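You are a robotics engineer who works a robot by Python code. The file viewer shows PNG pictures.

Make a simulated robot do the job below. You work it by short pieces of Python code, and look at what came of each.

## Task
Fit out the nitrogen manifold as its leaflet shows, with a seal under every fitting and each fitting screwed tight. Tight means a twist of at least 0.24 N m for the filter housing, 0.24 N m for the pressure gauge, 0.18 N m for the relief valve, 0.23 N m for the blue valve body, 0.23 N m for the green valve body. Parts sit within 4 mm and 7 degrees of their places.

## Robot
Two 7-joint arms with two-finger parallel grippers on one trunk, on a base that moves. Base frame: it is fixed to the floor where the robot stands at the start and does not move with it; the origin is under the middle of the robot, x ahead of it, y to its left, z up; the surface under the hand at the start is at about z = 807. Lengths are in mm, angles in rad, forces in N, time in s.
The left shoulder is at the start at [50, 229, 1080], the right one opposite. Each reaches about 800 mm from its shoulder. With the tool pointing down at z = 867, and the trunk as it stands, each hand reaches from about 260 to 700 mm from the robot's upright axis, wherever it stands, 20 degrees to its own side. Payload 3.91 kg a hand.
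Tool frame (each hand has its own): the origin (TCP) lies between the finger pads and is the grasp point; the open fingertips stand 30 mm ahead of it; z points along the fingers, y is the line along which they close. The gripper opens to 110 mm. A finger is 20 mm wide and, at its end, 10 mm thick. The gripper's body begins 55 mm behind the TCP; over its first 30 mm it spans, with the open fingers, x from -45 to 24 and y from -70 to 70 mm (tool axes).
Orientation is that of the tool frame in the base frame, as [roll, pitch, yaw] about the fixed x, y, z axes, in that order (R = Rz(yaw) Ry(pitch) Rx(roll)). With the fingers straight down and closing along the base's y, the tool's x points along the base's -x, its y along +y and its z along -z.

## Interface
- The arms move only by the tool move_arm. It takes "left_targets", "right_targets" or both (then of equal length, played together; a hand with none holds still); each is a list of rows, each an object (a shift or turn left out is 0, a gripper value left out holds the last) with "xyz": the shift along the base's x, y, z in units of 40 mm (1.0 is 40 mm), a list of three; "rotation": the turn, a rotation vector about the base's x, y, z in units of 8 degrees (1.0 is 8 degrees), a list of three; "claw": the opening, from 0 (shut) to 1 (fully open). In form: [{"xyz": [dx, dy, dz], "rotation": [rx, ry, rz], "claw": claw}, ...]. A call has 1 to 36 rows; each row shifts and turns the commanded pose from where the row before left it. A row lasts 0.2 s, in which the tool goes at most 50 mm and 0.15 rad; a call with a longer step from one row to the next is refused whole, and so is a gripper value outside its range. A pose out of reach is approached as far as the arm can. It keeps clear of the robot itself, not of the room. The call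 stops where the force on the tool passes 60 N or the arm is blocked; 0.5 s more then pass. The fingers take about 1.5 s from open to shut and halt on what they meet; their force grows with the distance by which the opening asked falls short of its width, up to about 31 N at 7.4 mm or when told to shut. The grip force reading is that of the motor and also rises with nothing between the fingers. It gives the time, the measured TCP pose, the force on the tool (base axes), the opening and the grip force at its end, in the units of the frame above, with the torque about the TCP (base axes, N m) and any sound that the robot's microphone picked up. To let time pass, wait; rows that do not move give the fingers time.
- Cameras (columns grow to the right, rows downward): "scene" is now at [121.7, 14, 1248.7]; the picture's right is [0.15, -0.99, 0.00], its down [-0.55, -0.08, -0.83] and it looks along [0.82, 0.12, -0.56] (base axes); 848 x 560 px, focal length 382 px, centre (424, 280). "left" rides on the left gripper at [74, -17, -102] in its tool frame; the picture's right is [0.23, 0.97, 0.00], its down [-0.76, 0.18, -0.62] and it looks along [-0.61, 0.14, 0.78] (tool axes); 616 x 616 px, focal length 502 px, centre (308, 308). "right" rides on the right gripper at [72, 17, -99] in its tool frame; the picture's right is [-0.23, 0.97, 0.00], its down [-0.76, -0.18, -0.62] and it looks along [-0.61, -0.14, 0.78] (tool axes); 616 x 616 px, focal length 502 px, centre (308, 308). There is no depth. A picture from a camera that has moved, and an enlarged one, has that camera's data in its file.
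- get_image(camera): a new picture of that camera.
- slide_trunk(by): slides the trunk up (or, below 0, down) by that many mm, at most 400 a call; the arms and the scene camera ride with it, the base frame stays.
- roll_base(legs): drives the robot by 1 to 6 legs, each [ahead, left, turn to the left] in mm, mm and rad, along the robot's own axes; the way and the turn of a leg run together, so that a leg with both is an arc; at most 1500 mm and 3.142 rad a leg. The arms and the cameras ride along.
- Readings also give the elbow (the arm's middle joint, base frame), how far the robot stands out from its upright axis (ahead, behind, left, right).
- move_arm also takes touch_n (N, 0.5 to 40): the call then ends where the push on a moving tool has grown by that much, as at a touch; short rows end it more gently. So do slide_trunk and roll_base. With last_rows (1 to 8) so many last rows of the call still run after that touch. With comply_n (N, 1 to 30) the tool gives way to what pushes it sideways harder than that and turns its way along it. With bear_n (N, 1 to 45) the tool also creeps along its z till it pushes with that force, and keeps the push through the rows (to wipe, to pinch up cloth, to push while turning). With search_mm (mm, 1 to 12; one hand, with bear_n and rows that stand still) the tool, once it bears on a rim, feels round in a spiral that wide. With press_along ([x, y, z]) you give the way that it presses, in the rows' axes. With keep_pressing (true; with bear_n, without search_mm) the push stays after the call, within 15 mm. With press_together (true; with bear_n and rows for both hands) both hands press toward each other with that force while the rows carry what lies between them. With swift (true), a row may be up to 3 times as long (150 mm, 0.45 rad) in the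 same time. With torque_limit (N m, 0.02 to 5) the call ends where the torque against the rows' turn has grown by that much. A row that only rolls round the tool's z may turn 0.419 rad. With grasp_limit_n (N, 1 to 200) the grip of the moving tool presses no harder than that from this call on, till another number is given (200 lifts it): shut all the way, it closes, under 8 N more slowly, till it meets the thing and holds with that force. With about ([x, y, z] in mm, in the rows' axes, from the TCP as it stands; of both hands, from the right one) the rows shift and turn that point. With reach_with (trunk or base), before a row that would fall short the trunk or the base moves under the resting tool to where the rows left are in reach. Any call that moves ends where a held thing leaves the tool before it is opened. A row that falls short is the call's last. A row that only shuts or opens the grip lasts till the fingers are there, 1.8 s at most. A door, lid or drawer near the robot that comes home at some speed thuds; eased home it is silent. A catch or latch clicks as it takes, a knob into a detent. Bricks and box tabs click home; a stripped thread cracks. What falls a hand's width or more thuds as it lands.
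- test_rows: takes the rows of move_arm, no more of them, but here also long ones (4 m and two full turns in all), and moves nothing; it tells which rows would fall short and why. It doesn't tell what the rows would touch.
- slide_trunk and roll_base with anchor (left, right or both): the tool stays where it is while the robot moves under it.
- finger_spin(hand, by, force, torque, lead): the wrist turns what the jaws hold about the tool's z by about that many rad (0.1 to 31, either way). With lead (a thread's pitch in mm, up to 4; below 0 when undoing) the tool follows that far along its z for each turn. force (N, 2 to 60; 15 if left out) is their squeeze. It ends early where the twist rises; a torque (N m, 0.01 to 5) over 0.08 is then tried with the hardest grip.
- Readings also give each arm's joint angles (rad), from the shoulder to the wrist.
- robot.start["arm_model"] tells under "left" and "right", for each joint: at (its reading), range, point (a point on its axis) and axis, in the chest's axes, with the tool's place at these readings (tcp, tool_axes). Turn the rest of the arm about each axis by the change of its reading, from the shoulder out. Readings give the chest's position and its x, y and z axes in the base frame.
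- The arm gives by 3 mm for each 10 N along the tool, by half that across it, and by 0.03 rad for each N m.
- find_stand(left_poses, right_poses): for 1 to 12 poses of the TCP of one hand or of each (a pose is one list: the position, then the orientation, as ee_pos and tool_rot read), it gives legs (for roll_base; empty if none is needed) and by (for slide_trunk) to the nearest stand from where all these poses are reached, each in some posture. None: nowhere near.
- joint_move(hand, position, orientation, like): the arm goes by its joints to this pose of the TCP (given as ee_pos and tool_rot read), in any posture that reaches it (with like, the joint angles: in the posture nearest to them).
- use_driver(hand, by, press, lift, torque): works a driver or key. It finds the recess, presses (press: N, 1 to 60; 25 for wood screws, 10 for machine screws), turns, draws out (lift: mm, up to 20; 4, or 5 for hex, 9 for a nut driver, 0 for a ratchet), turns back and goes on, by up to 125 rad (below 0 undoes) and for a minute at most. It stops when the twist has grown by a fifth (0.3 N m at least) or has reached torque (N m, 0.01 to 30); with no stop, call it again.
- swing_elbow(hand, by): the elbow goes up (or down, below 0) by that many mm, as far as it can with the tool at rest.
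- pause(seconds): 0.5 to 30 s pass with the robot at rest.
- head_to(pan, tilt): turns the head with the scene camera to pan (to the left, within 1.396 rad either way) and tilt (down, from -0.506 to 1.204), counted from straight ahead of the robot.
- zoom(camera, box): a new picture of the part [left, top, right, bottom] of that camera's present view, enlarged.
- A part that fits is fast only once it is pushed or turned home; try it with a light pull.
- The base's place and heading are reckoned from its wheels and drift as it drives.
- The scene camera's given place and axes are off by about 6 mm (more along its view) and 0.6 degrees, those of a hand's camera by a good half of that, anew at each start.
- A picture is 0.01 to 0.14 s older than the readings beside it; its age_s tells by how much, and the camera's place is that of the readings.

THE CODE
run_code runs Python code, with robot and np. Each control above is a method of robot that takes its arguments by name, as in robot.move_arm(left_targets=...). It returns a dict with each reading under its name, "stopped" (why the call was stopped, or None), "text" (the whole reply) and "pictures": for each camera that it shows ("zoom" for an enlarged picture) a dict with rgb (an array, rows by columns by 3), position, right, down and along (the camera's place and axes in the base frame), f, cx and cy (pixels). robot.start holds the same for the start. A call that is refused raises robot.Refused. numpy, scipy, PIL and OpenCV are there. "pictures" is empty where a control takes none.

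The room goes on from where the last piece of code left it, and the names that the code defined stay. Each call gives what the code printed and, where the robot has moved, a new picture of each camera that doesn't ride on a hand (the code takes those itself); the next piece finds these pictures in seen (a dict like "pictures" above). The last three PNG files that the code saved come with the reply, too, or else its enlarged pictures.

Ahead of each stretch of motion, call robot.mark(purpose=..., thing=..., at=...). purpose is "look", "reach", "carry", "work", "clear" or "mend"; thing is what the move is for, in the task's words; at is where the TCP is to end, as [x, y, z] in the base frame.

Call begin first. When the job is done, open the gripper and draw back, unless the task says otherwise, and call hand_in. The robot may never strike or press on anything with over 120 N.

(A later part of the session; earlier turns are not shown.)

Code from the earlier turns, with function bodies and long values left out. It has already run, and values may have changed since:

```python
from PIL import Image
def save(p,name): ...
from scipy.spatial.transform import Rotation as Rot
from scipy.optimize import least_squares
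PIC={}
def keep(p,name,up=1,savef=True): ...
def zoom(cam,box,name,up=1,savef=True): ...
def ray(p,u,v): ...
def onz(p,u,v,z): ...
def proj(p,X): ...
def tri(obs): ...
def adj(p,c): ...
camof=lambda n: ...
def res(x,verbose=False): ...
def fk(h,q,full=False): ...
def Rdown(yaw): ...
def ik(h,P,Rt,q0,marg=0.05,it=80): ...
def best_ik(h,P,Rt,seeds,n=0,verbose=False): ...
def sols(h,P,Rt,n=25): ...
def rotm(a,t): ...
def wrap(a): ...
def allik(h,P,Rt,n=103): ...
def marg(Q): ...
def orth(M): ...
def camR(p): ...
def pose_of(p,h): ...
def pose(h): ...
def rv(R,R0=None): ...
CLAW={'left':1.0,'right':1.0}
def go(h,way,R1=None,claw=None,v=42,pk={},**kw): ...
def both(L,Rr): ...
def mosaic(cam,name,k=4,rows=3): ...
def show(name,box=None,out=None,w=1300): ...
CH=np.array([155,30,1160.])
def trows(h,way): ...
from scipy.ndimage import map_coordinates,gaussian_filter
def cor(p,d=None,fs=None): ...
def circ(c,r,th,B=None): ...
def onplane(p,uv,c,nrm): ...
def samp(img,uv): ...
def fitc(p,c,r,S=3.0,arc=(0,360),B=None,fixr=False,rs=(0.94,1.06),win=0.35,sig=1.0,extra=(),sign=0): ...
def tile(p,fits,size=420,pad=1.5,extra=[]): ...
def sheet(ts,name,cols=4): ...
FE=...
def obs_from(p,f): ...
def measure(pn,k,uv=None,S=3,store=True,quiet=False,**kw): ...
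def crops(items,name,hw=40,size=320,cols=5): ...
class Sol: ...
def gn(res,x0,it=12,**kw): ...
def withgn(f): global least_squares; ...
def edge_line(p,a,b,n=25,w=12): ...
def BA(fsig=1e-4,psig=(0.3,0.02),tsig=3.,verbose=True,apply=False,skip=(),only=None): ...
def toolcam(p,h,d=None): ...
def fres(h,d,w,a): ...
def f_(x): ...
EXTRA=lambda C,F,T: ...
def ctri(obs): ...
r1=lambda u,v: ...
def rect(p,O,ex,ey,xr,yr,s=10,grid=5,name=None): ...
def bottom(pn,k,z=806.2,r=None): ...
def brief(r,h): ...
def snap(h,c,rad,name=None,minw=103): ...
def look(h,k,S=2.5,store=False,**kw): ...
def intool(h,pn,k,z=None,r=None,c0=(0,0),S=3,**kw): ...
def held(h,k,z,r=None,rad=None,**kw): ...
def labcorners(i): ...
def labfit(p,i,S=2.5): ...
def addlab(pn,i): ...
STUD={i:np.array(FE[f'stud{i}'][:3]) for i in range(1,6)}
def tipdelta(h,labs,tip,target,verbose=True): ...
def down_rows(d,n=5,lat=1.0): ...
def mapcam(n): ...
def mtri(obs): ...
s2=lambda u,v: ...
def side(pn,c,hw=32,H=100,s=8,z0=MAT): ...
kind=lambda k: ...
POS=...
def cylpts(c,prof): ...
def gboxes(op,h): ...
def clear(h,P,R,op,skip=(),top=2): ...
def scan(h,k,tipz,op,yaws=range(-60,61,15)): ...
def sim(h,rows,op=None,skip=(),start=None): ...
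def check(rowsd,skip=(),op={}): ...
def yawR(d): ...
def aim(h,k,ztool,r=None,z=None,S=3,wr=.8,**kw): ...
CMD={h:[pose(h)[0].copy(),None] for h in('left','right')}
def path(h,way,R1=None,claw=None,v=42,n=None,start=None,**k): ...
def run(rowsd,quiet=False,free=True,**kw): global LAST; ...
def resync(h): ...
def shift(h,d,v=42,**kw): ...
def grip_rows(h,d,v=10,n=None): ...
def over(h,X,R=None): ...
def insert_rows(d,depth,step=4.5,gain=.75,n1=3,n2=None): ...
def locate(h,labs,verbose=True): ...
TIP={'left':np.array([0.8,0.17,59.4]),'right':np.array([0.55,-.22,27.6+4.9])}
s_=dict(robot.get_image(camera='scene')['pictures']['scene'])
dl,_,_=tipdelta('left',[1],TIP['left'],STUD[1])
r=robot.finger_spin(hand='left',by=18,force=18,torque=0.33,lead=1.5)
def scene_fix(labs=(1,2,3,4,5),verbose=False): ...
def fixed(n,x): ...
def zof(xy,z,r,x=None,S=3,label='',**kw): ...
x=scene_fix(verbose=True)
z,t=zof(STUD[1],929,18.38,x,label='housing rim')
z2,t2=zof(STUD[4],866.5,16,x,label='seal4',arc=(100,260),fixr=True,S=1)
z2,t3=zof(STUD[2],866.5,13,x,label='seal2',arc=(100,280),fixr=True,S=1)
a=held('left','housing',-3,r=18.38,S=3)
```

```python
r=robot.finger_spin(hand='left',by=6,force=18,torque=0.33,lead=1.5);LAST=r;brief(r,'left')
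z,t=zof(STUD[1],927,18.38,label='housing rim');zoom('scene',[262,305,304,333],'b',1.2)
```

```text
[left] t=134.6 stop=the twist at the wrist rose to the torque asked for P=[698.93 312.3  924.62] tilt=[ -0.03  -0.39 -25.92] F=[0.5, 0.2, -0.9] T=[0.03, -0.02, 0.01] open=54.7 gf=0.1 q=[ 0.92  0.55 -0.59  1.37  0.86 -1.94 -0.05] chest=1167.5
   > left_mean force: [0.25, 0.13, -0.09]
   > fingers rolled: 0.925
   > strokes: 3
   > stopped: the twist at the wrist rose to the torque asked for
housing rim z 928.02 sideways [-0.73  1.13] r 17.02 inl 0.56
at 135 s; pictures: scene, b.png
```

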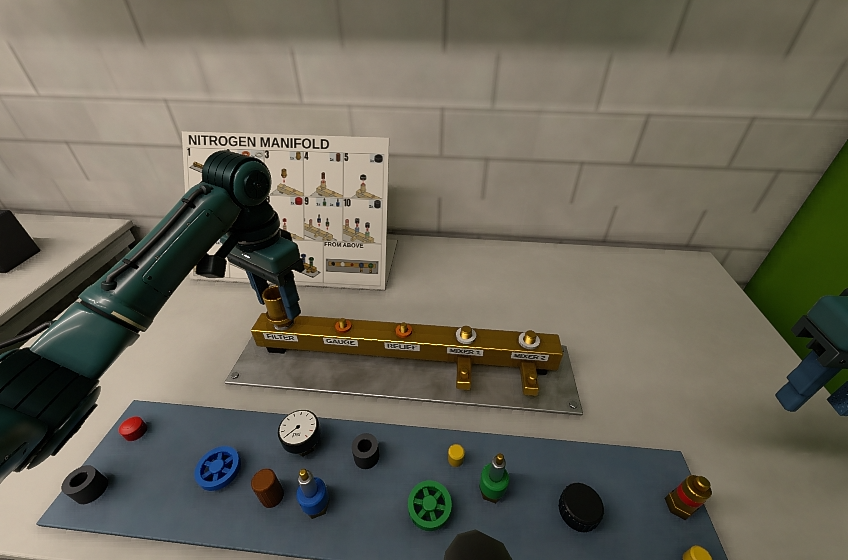

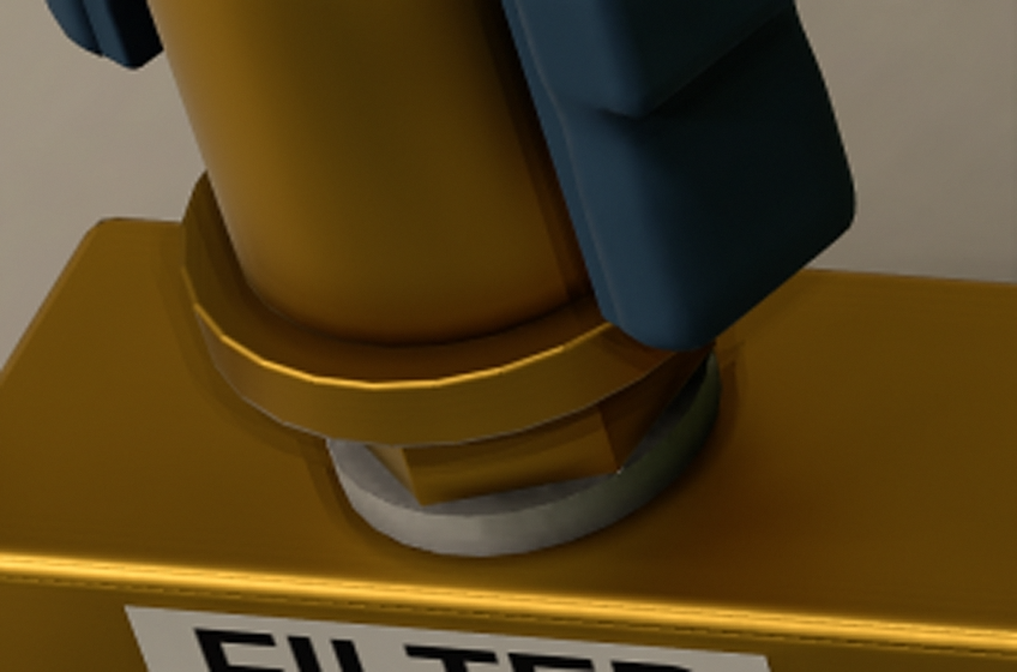

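```python
p=cor(PIC['Lz43']);c=np.array([503.74,405.98,868.18]);img=gaussian_filter(np.sqrt(p['rgb'].astype(float)+4),(1.5,1.5,0))
def edge_map(p,img,c,rs,zs,th):
    return np.array([[np.linalg.norm(samp(img,proj(p,circ([c[0],c[1],z],r+.25,th)))-samp(img,proj(p,circ([c[0],c[1],z],r-.25,th))),axis=1).mean() for r in rs] for z in zs])
rs=np.arange(13,17,.1);zs=np.arange(818,840,.25);M=edge_map(p,img,c,rs,zs,np.radians(np.arange(-55,35,3.)));i,j=np.unravel_index(M.argmax(),M.shape);print('floor',zs[i]-806.5,rs[j]);print([(round(rs[j],1),zs[M[:,j].argmax()]-806.5) for j in range(0,40,5)])
sheet([('h',tile(p,[dict(c=c,r=18.38),dict(c=np.r_[c[:2],zs[i]],r=rs[j],col=(0,255,0)),dict(c=c-[0,0,1.5],r=14.75,col=(0,255,255))],size=800,pad=1.1))],'a')
POS['housing']=np.array([*STUD[1][:2],866.0])
scan('left','element',37,42,range(-45,46,15))
```

```text
floor 22.0 14.399999999999995
[(np.float64(13.0), np.float64(25.0)), (np.float64(13.5), np.float64(24.0)), (np.float64(14.0), np.float64(23.0)), (np.float64(14.5), np.float64(21.75)), (np.float64(15.0), np.float64(20.75)), (np.float64(15.5), np.float64(19.75)), (np.float64(16.0), np.float64(18.75)), (np.float64(16.5), np.float64(17.75))]
left element -45 [(13.4, 'valveB'), (24.7, 'gauge')]
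left element -30 [(8.8, 'valveB'), (29.7, 'wheelB')]
left element -15 [(8.4, 'valveB'), (30.8, 'wheelB')]
left element 0 [(9.4, 'valveB'), (29.5, 'wheelB')]
left element 15 [(7.8, 'valveB'), (25.3, 'gauge')]
left element 30 [(10.4, 'valveB'), (18.3, 'gauge')]
left element 45 [(13.4, 'gauge'), (16.3, 'valveB')]
at 135 s; pictures: a.png
```

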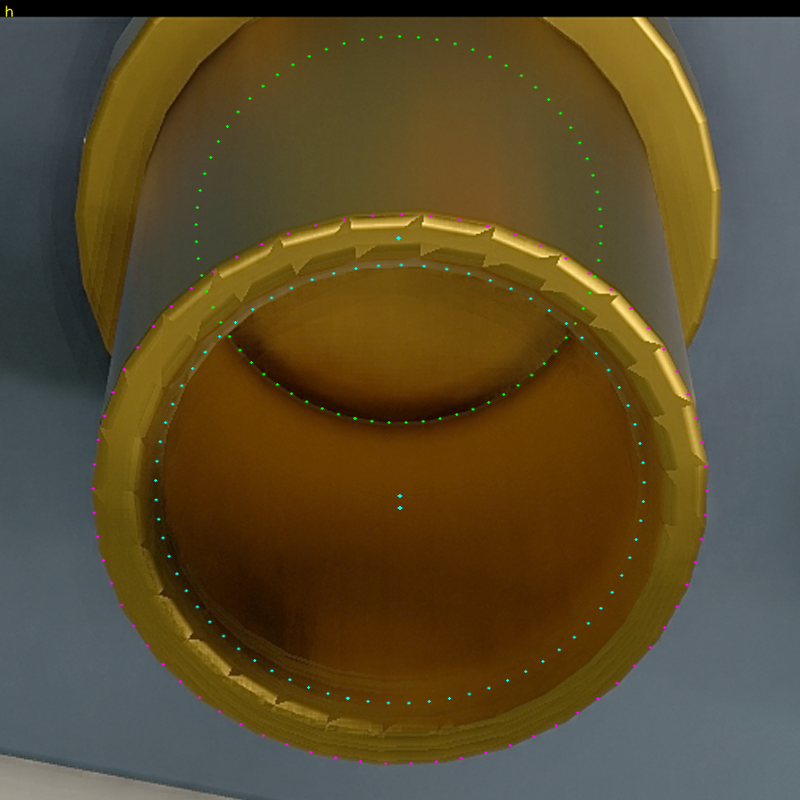

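```python
resync('left');CLAW['left']=LAST['left_opening']/110
FE['element']=[456.3,245.3,854.3-1.2,13.4]
Pl=CMD['left'][0];gl=POS['element'][:2]
rows={'left':path('left',[[*Pl[:2],985],[*gl,955],[*gl,898]],R1=yawR(0),claw=41,rfrac=(.15,.8),cfrac=(.35,.8),rnd=25)}
if check(rows):
    robot.mark(purpose='reach',thing='filter element',at=[*map(float,gl),876])
    r=run(rows);dl,t1=aim('left','element',22.7,wr=0,S=2);sheet([t1],'a');zoom('left',[150,100,470,420],'b',1.3)
```

```text
left least clearance (7.8, 'housing', 1)
every row is in reach
[left] t=137.4 stop=None P=[458.94 246.78 897.96] tilt=[ 0.1   0.06 -0.15] F=[0.3, -0.4, -1.2] T=[-0.01, -0.03, -0.04] open=40.6 gf=0.0 q=[ 0.92  1.08 -1.16  2.39  1.24 -1.66  1.23] chest=1160.7
   off the commanded pose [ 2.64  1.48 -0.04] [ 0.1   0.06 -0.15]
Lz71 element at [457.42 245.31 853.1 ] r 13.37 rms 0.04 inl 0.72 to go [ -1.5   -1.51 -22.16]
at 137 s; pictures: scene, a.png, b.png
```

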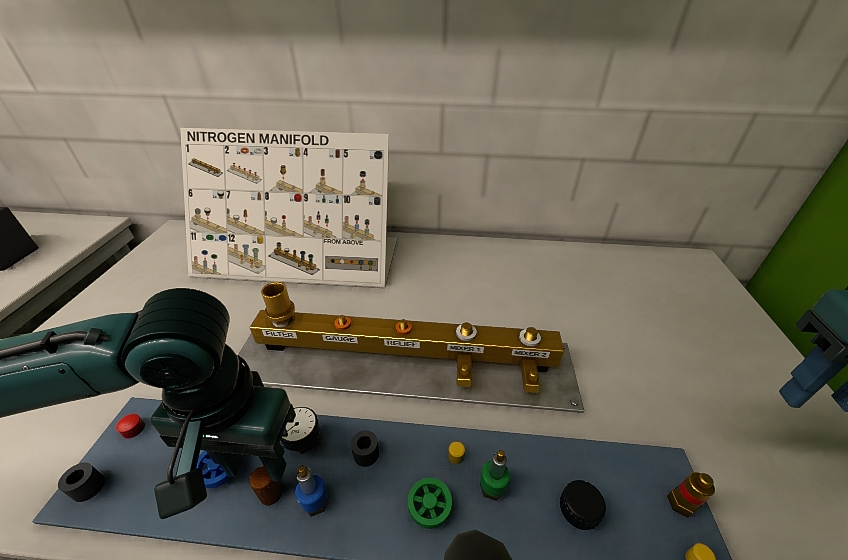

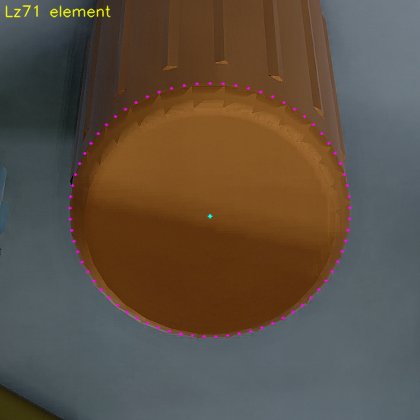

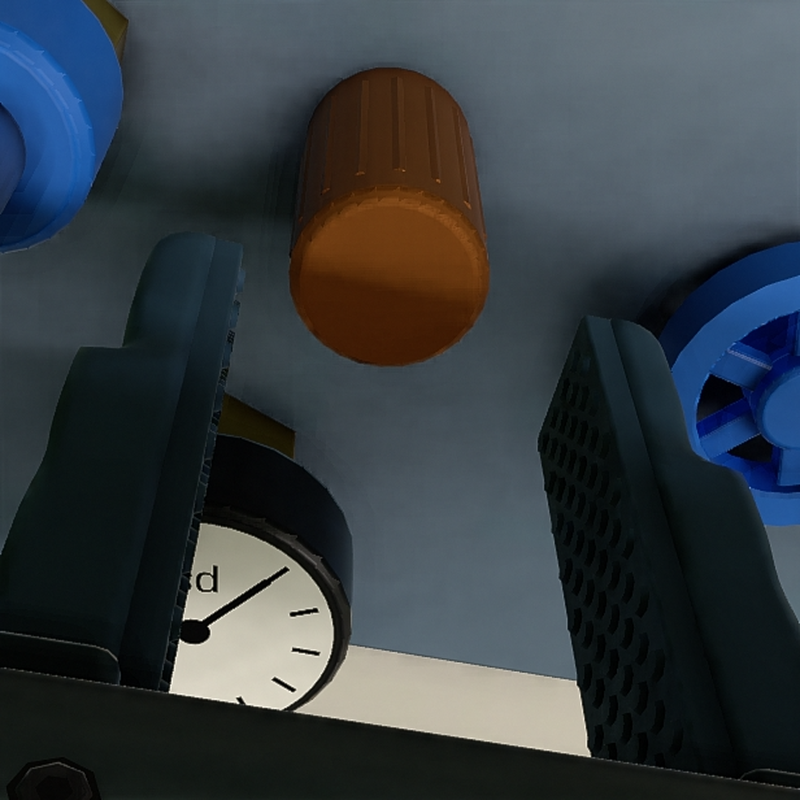

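```python
r=run({'left':grip_rows('left',dl*[.7,.8,1])},grasp_limit_n=15)
a=held('left','element',22.7,r=13.4,S=1.5);P,R=pose('left');n=snap('left',P+R@[0,0,45],36);PIC['el0']=PIC[n];Image.fromarray(PIC[n]['rgb']).save('b.png');sheet([a['tile']],'a')
```

```text
[left] t=139.6 stop=None P=[455.6  244.97 876.34] tilt=[ 0.12 -0.01  0.04] F=[-0.4, -0.4, -0.4] T=[-0.01, 0.03, 0.0] open=26.2 gf=13.6 q=[ 0.87  1.07 -1.2   2.37  1.17 -1.62  1.23] chest=1160.7
   > left_mean force: [0.25, 0.08, 0.28]
   off the commanded pose [-0.18  0.58  0.51] [ 0.1  -0.01  0.06]
Lz72 element in tool [-0.59  0.02 22.7 ] r 13.22 -> by radius [-1.65  0.29 24.44] rms 0.06 inl 0.53
at 140 s; pictures: scene, b.png, a.png
```

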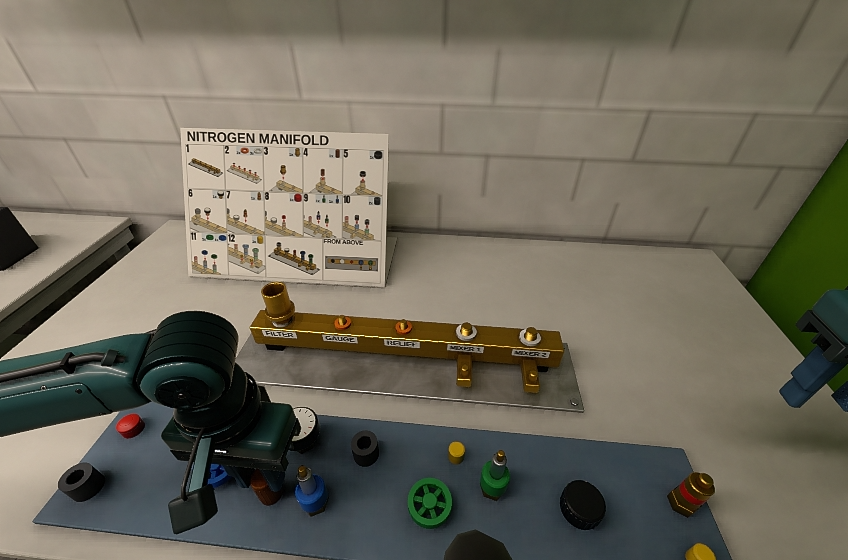

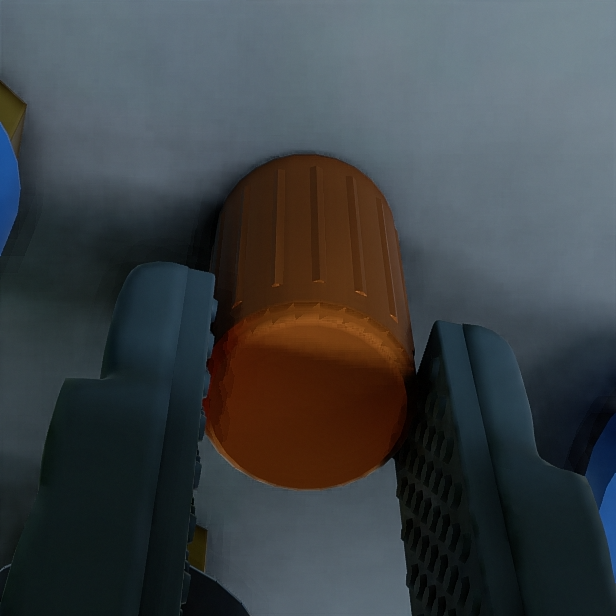

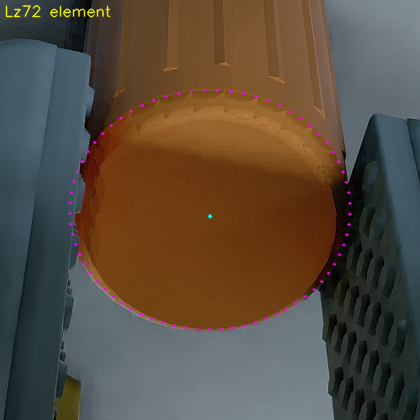

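```python
f0=intool('left','el0','el_bottom',68.3,r=13.4,S=2,arc=(-70,50),fixr=True,c0=(-1,.2))
TIP['left']=np.array([-1.0,.2,69.8]);RIM=np.array([*STUD[1][:2],928.2])
Pl=CMD['left'][0];gl=over('left',RIM+[0,0,14])
rows={'left':path('left',[[*Pl[:2],985],[*gl[:2],1045],gl],R1=yawR(0),rnd=30)}
if check(rows,skip=('element',),op={'left':27}):
    robot.mark(purpose='carry',thing='filter element into the housing',at=[698,313,961])
    r=run(rows)
    P,R=pose('left');n=snap('left',P+R@[0,0,55],38);f1=intool('left',n,'el_bottom',68.3,r=13.4,S=2,arc=(-70,50),fixr=True,c0=(-1,.2));a=held('left','element',23.4,r=13.3,S=1.5,c0=(-1,.2),fixr=True)
    Image.fromarray(PIC[n]['rgb']).save('b.png');sheet([f0['tile'],f1['tile'],a['tile']],'a')
    dl,_,_=tipdelta('left',[1],TIP['left'],RIM)
```

```text
el0 el_bottom in tool [-1.23  0.15 68.3 ] r 13.40 -> by radius [-1.23  0.15 68.3 ] rms 0.05 inl 1.00
left least clearance (17.0, 'valveB', 0)
every row is in reach
[left] t=142.4 stop=None P=[ 696.62  314.57 1014.15] tilt=[ 0.08  0.05 -0.06] F=[-0.5, 0.5, -1.0] T=[-0.01, 0.01, -0.01] open=26.2 gf=13.0 q=[ 1.45  0.77 -1.24  1.38  1.44 -1.8   0.58] chest=1161.3
   off the commanded pose [-1.44  1.65  2.15] [ 0.08  0.05 -0.06]
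Lz74 el_bottom in tool [-1.16  0.1  68.3 ] r 13.40 -> by radius [-1.16  0.1  68.3 ] rms 0.04 inl 1.00
Lz75 element in tool [-1.32  0.21 23.4 ] r 13.30 -> by radius [-1.32  0.21 23.4 ] rms 0.06 inl 0.50
left located with 4 corners, shift [0.47 0.7  0.67] worst 0.2 
left tip at [698.03 315.58 945.03] to go [  1.03  -2.47 -16.83] tilt [ 0.08  0.05 -0.06]
at 142 s; pictures: scene, b.png, a.png
```

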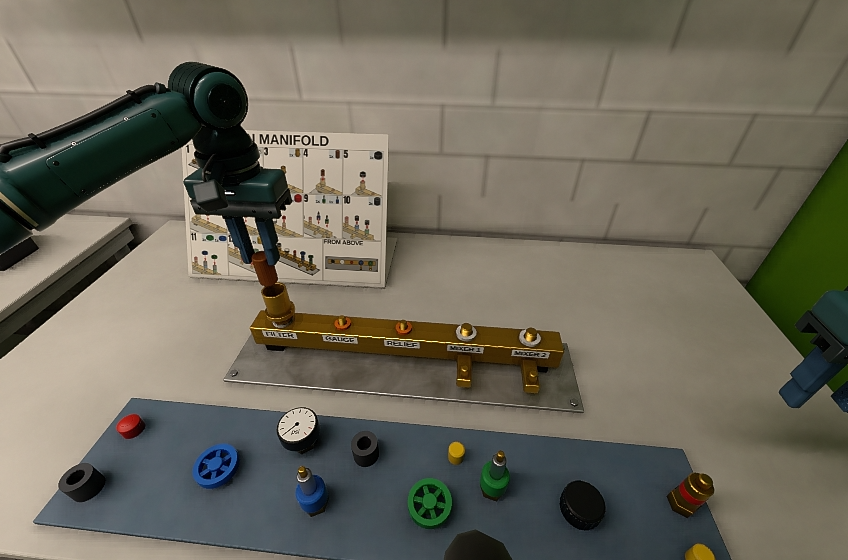

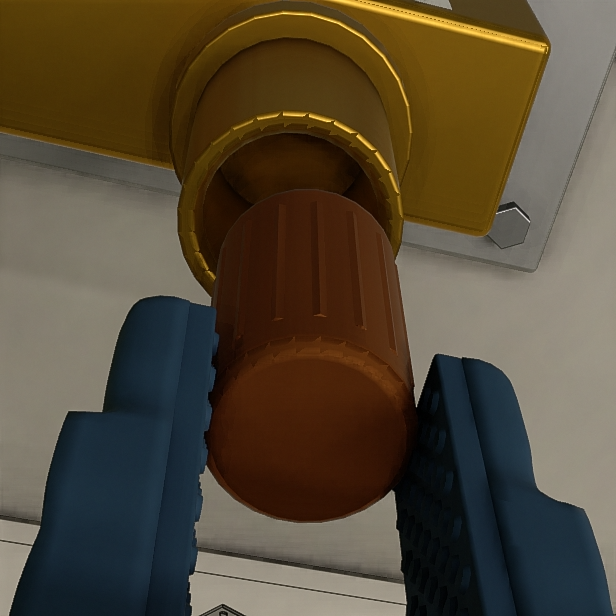

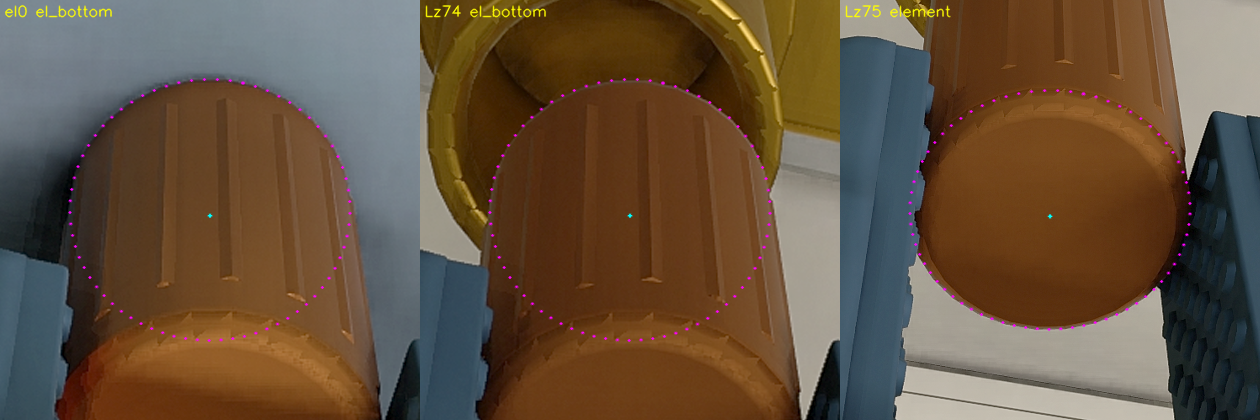

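```python
TIP['left']=np.array([-1.2,.15,69.8]);dl=dl+[-.2,.05,0]
r=run({'left':insert_rows(dl,36.3,step=4.5,gain=.85)},touch_n=6)
dl,_,_=tipdelta('left',[1],TIP['left'],RIM);zoom('left',[170,100,450,380],'b',1.2)
```

```text
[left] t=145.3 stop=None P=[698.62 312.72 961.66] tilt=[ 0.11  0.05 -0.05] F=[-0.8, 1.0, -0.2] T=[0.07, 0.1, 0.01] open=26.2 gf=13.3 q=[ 1.36  0.76 -1.26  1.38  1.39 -1.7   0.58] chest=1161.3
   off the commanded pose [0.14 1.53 2.36] [ 0.09  0.05 -0.04]
left located with 4 corners, shift [-0.08 -0.63 -0.11] worst 1.0 
left tip at [699.64 312.37 891.74] to go [-0.58  0.74 36.46] tilt [ 0.09  0.06 -0.02]
at 145 s; pictures: scene, b.png
```

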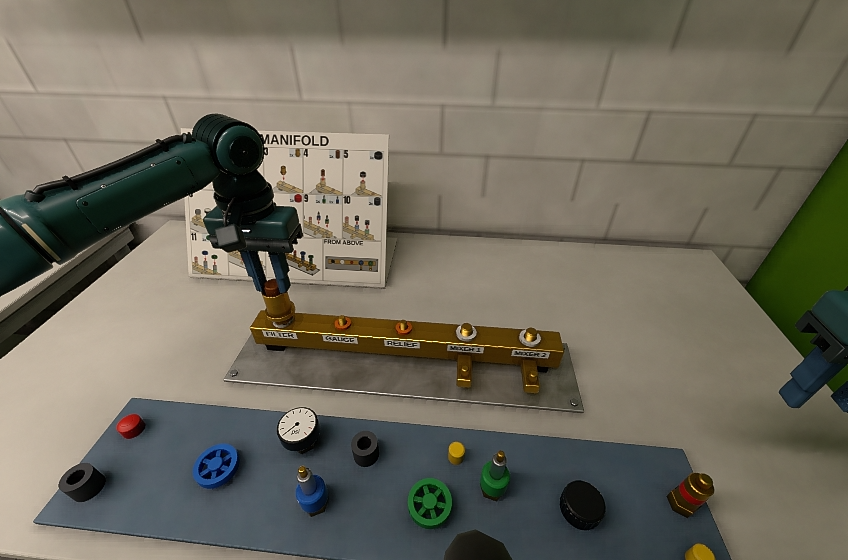

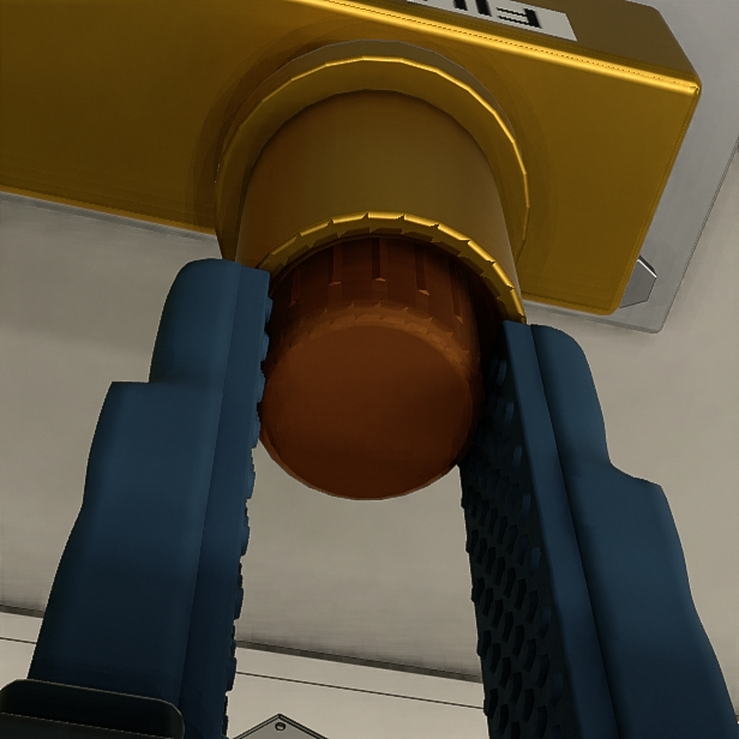

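```python
robot.mark(purpose='clear',thing='filter element in the housing',at=[698,313,961])
r=run({'left':[{'claw':42/110}]},quiet=True)
POS['element']=np.array([*STUD[1][:2],888.2])
FE['cap']=[476.9,-128.6,832.4,21.0]
Pl=CMD['left'][0];gl=POS['cap'][:2]
for yw in(0,-20,-35):
    rows={'left':path('left',[[*Pl[:2],992],[*gl,950],[*gl,878]],R1=yawR(yw),claw=62,rfrac=(.15,.8),cfrac=(.2,.8),rnd=25)}
    print(yw,check(rows,skip=('element',)))
    Q=allik('left',np.array([*gl,846])-CH,yawR(yw));Q=Q[Q[:,5]<0];print(Q[marg(Q).argmax()])
```

```text
left least clearance (5.3, 'housing', 0)
every row is in reach
0 True
[ 1.13 -0.22 -1.56  1.42  1.13 -1.61  1.62]
left least clearance (5.3, 'housing', 0)
every row is in reach
-20 True
[ 1.13 -0.22 -1.56  1.42  1.13 -1.61  1.27]
left least clearance (5.3, 'housing', 0)
every row is in reach
-35 True
[ 1.13 -0.22 -1.56  1.42  1.13 -1.61  1.01]
at 146 s; pictures: scene
```

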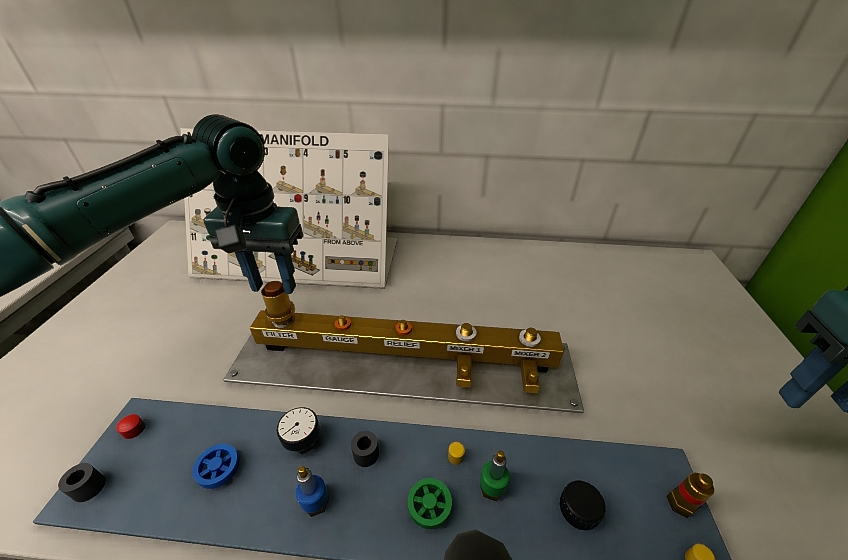

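```python
rows={'left':path('left',[[*Pl[:2],995],[*gl,955],[*gl,878]],R1=yawR(0),claw=62,cfrac=(.2,.8),rnd=25)}
if check(rows):
    robot.mark(purpose='reach',thing='filter cap',at=[*map(float,gl),846])
    r=run(rows);dl,t1=aim('left','cap',13.5,wr=0,S=2,rs=(.96,1.04));sheet([t1],'a');zoom('left',[150,100,470,420],'b',1.3)
```

```text
left least clearance (5.3, 'housing', 0)
every row is in reach
[left] t=149.7 stop=None P=[ 476.61 -127.47  877.62] tilt=[-0.03 -0.25  0.14] F=[0.8, 0.2, 0.4] T=[0.03, 0.0, 0.01] open=62.1 gf=0.0 q=[ 1.27 -0.21 -1.6   1.47  1.27 -1.58  1.69] chest=1160.0
   off the commanded pose [-0.28  1.1  -0.38] [-0.03 -0.25  0.14]
Lz78 cap at [ 478.23 -129.84  832.4 ] r 22.27 rms 0.06 inl 0.44 to go [  1.56  -2.36 -31.72]
at 150 s; pictures: scene, a.png, b.png
```

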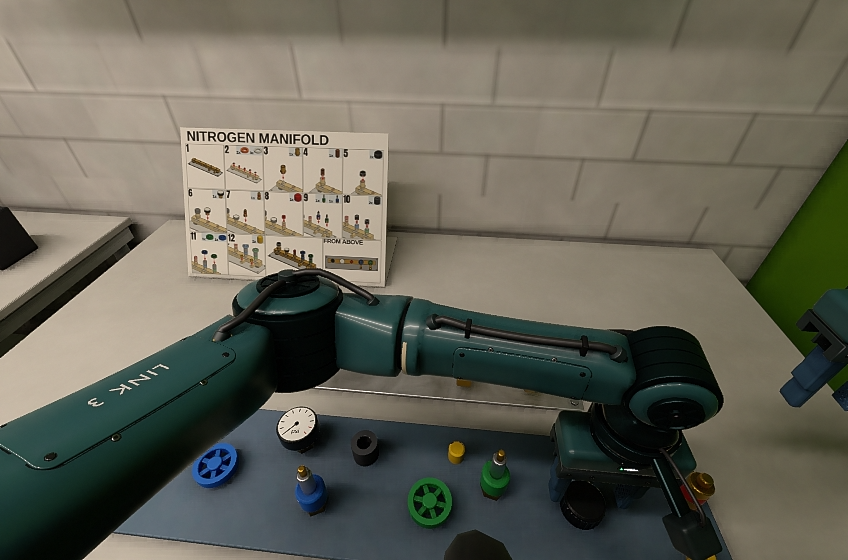

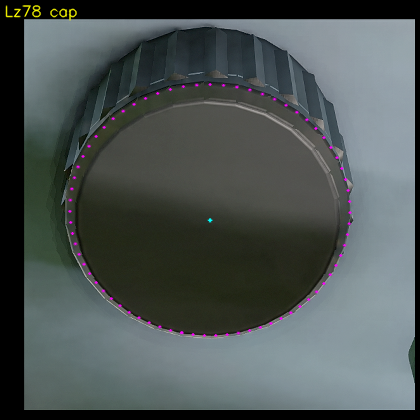

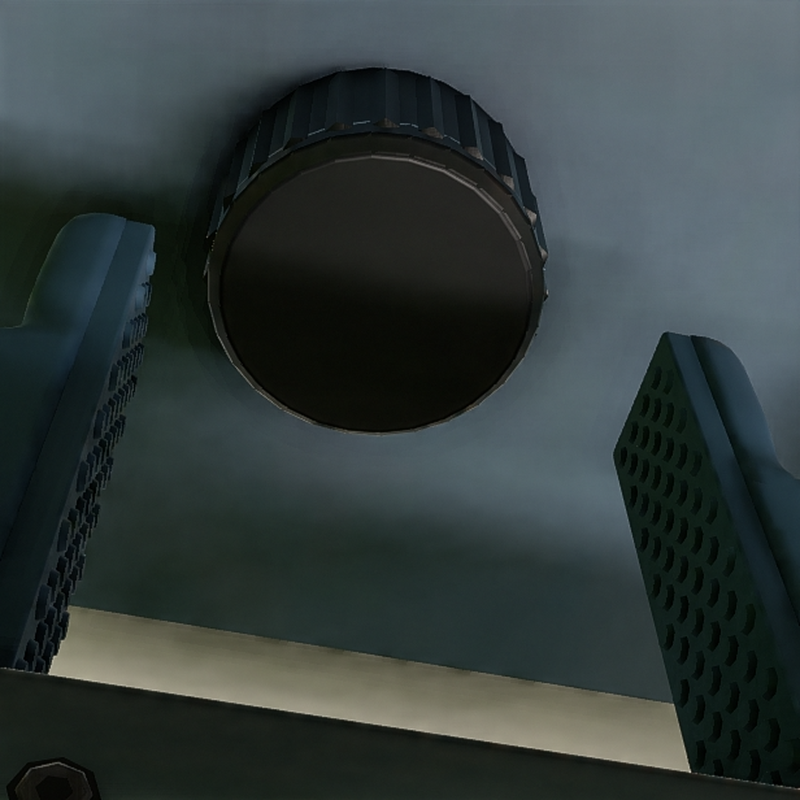

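```python
p=cor(PIC['Lz78'])
fa=fitc(p,[479,-129.8,830.5],23,S=.7,rs=(.985,1.015),win=.25);fb=fitc(p,[479,-129.8,832.4],20.8,S=.7,rs=(.98,1.02),win=.25);fb['col']=(0,255,0)
for f in(fa,fb):print(f['c'],f['r'],f['inl'])
sheet([('cap',tile(p,[fa,fb],size=700,pad=1.2))],'a')
P,R=pose('left');d=np.r_[fa['c'][:2],832.4]-(P+R@[0,0,13.5]);print(d)
r=run({'left':grip_rows('left',d*[.7,.75,1])},grasp_limit_n=25)
P,R=pose('left');n=snap('left',P+R@[0,0,20],36);a=intool('left',n,'cap',15.4,r=fa['r'],S=2,fixr=True);sheet([a['tile']],'b')
```

```text
[ 479.08 -130.02  830.5 ] 22.816222851458395 0.625
[ 479.3  -129.96  832.4 ] 21.236143047889048 0.8666666666666667
[  2.41  -2.54 -31.72]
[left] t=152.4 stop=None P=[ 477.4  -129.69  845.66] tilt=[-0.18 -0.24  0.09] F=[0.4, -0.3, 0.1] T=[0.02, 0.01, 0.0] open=44.4 gf=24.1 q=[ 1.24 -0.22 -1.66  1.41  1.25 -1.51  1.67] chest=1159.8
   > left_mean force: [-0.03, -0.05, 0.14]
   off the commanded pose [-1.12  0.56 -0.54] [-0.17 -0.2   0.07]
Lz79 cap in tool [-0.2   0.18 15.4 ] r 22.82 -> by radius [-0.2   0.18 15.4 ] rms 0.08 inl 0.56
at 152 s; pictures: scene, a.png, b.png
```

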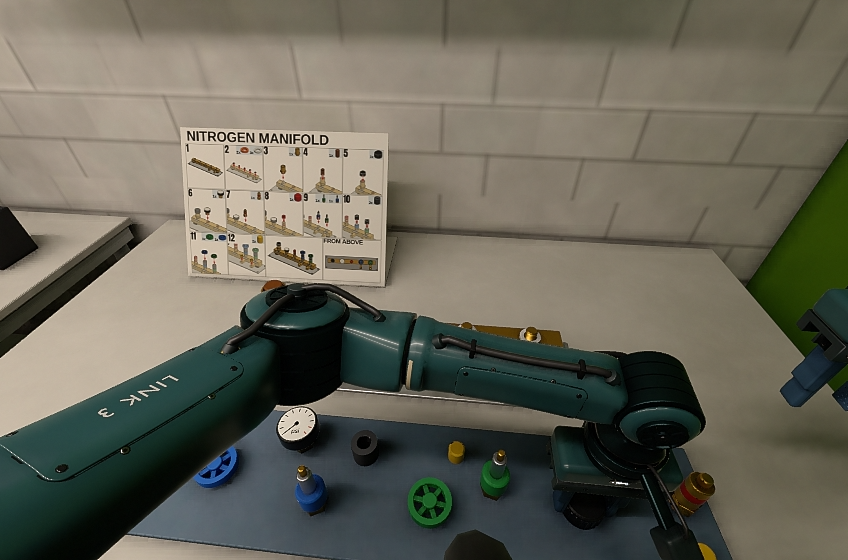

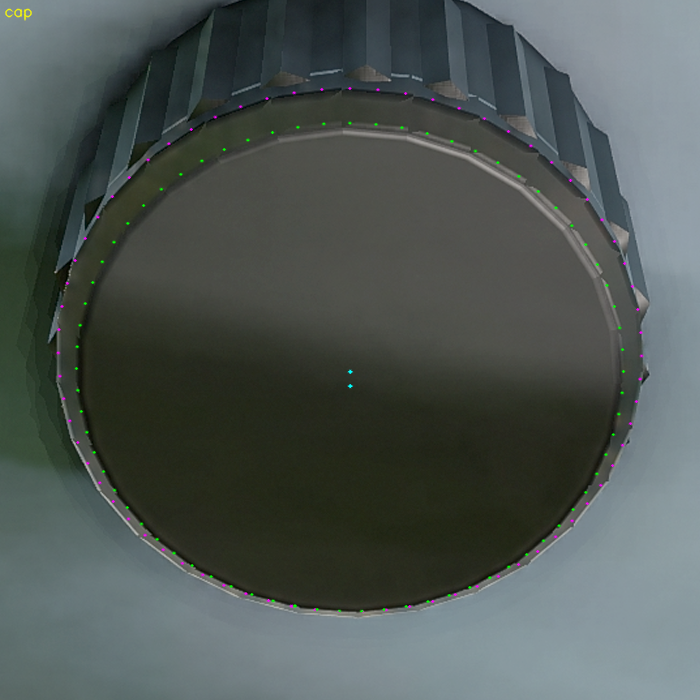

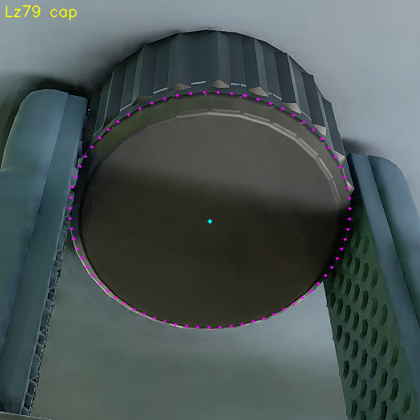

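```python
TIP['left']=np.array([-0.2,.17,39.2])
Pl=CMD['left'][0];gl=over('left',RIM+[0,0,18])
rows={'left':path('left',[[*Pl[:2],965],[*gl[:2],1020],gl],R1=yawR(0),rnd=30)}
if check(rows,skip=('cap',),op={'left':46}):
    robot.mark(purpose='carry',thing='filter cap onto the housing',at=[699,313,955])
    r=run(rows)
    P,R=pose('left');n=snap('left',P+R@[0,0,20],36);a=intool('left',n,'cap',15.4,r=22.82,S=1,fixr=True);sheet([a['tile']],'b')
    dl,_,_=tipdelta('left',[1],TIP['left'],RIM);zoom('scene',[235,240,330,345],'a',1.2)
    x=scene_fix((1,2,3,4,5));z,t=zof(STUD[1],935,13.3,x,label='element shoulder',S=2);sheet([t],'c')
```

```text
left least clearance (19.2, 'element', 17)
every row is in reach
[left] t=156.5 stop=None P=[699.69 312.42 985.34] tilt=[ 0.   -0.33  0.01] F=[-0.5, 0.1, -0.8] T=[0.03, 0.01, -0.03] open=44.4 gf=24.5 q=[ 1.46  0.78 -1.34  1.38  1.46 -1.7   0.59] chest=1160.3
   off the commanded pose [ 0.83 -0.52 -0.06] [ 0.   -0.33  0.01]
Lz80 cap in tool [-0.27  0.14 15.4 ] r 22.82 -> by radius [-0.27  0.14 15.4 ] rms 0.07 inl 0.58
left located with 4 corners, shift [-0.68 -1.27 -0.23] worst 1.3 
left tip at [699.36 311.37 945.88] to go [ -0.3    1.74 -17.68] tilt [-0.02 -0.31  0.08]
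element shoulder z 934.26 sideways [-0.24  0.37] r 13.90 inl 0.44
at 156 s; pictures: scene, b.png, a.png, c.png
```

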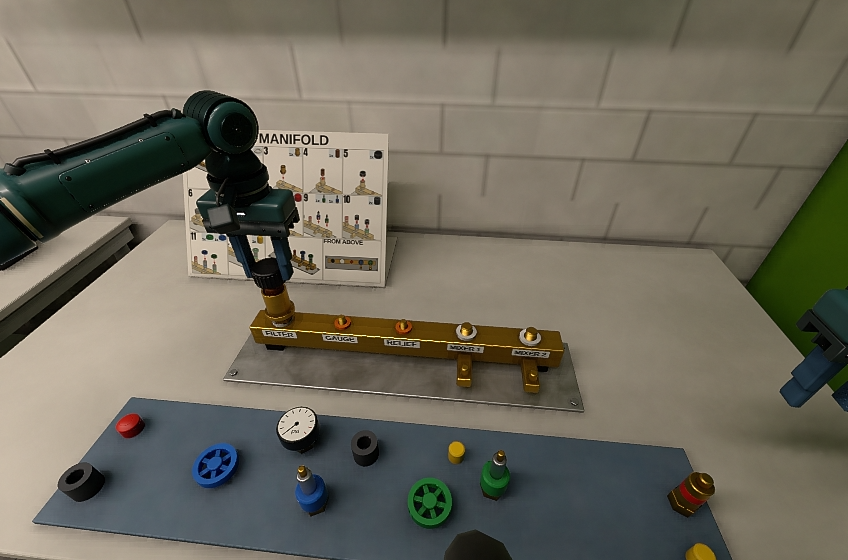

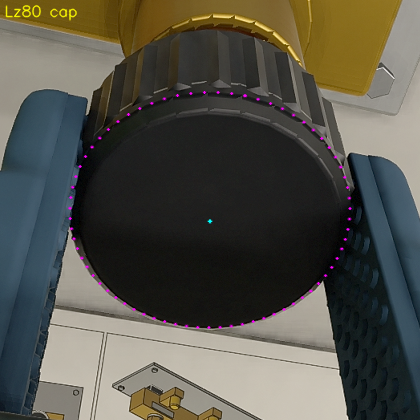

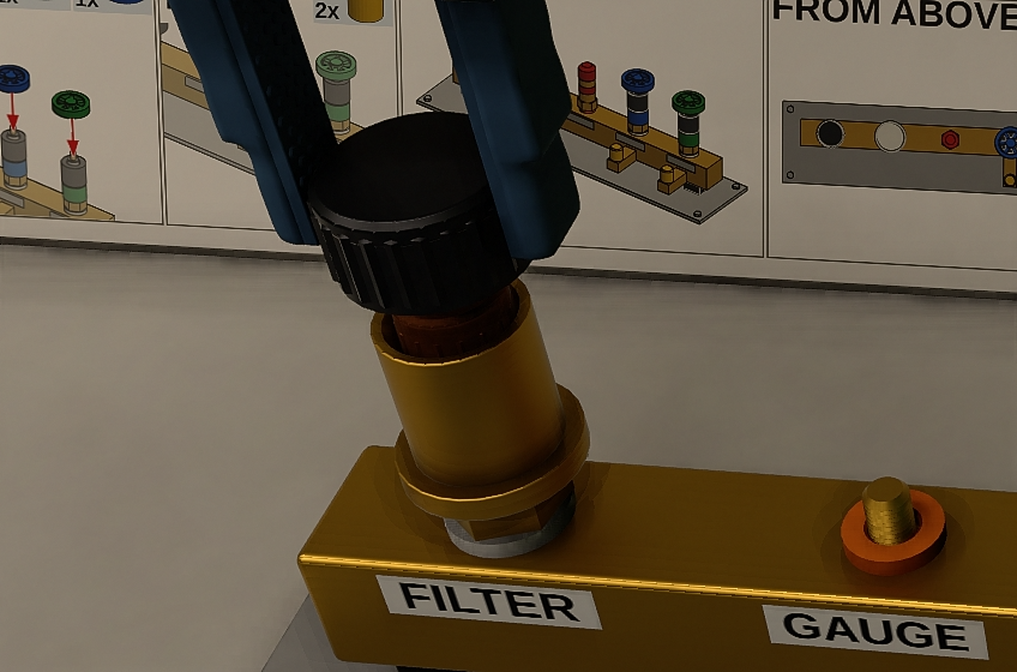

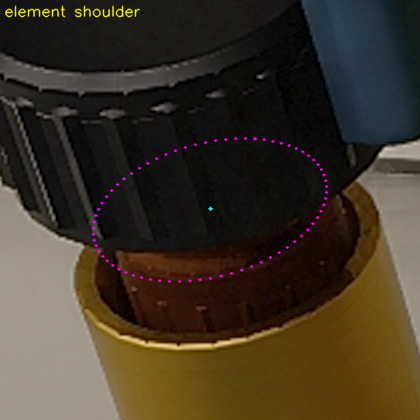

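```python
r=run({'left':insert_rows(dl,16,step=2.2,gain=.8)},touch_n=8)
dl,_,_=tipdelta('left',[1],TIP['left'],RIM);P,R=pose('left');n=snap('left',P+R@[0,0,20],36);a=intool('left',n,'cap',15.4,r=22.82,S=1,fixr=True);zoom('scene',[235,250,330,345],'a',1.2)
```

```text
[left] t=159.3 stop=None P=[698.54 313.48 954.25] tilt=[-0.19 -0.31  0.02] F=[-0.5, -2.1, 7.3] T=[0.01, 0.11, 0.03] open=44.4 gf=23.9 q=[ 1.4   0.78 -1.35  1.38  1.43 -1.64  0.58] chest=1159.9
   > heard: snap
   off the commanded pose [-0.25 -0.75  2.54] [-0.19 -0.26  0.02]
left located with 4 corners, shift [ 0.2  -0.18  0.68] worst 0.7 
left tip at [699.14 313.37 915.72] to go [-0.08 -0.25 12.48] tilt [-0.2  -0.31  0.05]
Lz89 cap in tool [-0.27  0.14 15.4 ] r 22.82 -> by radius [-0.27  0.14 15.4 ] rms 0.08 inl 0.58
at 159 s; pictures: scene, a.png
```

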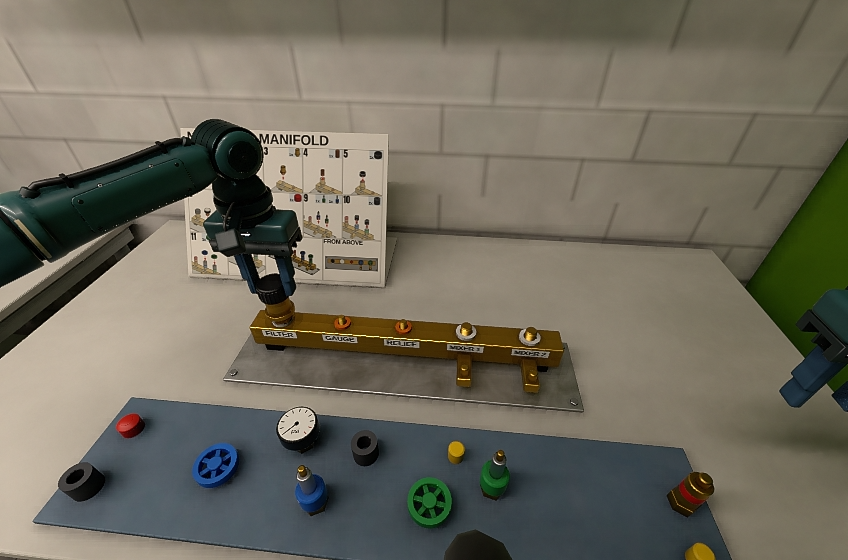

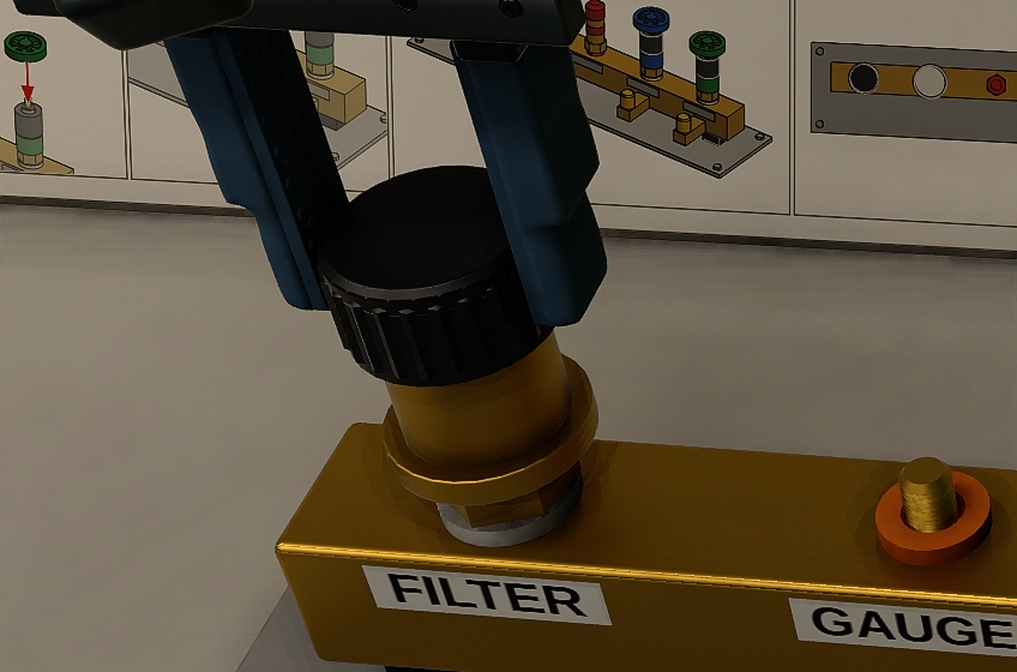

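```python
robot.mark(purpose='work',thing='press the filter cap home',at=[699,313,954])
r=run({'left':[{'xyz':[0,0,-1.2/40]},{'xyz':[0,0,-1.0/40]},{'xyz':[0,0,0]},{'xyz':[0,0,0]}]},free=False)
dl,_,_=tipdelta('left',[1],TIP['left'],RIM);P,R=pose('left');n=snap('left',P+R@[0,0,20],36);a=intool('left',n,'cap',15.4,r=22.82,S=1,fixr=True)
scan('left','gauge',22,66,range(-45,46,15))
```

```text
[left] t=160.2 stop=None P=[698.53 313.46 954.21] tilt=[-0.22 -0.36  0.03] F=[-0.4, -0.8, 10.4] T=[0.01, 0.13, -0.01] open=44.4 gf=24.4 q=[ 1.4   0.78 -1.34  1.38  1.43 -1.64  0.58] chest=1159.9
   > left_mean force: [-1.13, -1.05, 9.92]
   off the commanded pose [-0.21 -0.63  4.19] [-0.19 -0.27  0.03]
left located with 4 corners, shift [ 0.17 -0.15  0.74] worst 0.5 
left tip at [699.14 313.35 915.74] to go [-0.07 -0.24 12.46] tilt [-0.22 -0.36  0.06]
Lz91 cap in tool [-0.29  0.12 15.4 ] r 22.82 -> by radius [-0.29  0.12 15.4 ] rms 0.07 inl 0.57
left gauge -45 [(20.7, 'valveB'), (35.8, 'sleeveM')]
left gauge -30 [(25.0, 'valveB'), (29.0, 'sleeveM')]
left gauge -15 [(27.3, 'sleeveM'), (33.5, 'valveB')]
left gauge 0 [(27.9, 'sleeveM'), (38.1, 'wheelB')]
left gauge 15 [(27.5, 'sleeveM'), (37.0, 'wheelB')]
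left gauge 30 [(32.5, 'sleeveM'), (37.4, 'wheelB')]
left gauge 45 [(37.2, 'wheelB'), (41.2, 'sleeveM')]
at 160 s; pictures: scene, 665_zoom.png, 668_zoom.png
```

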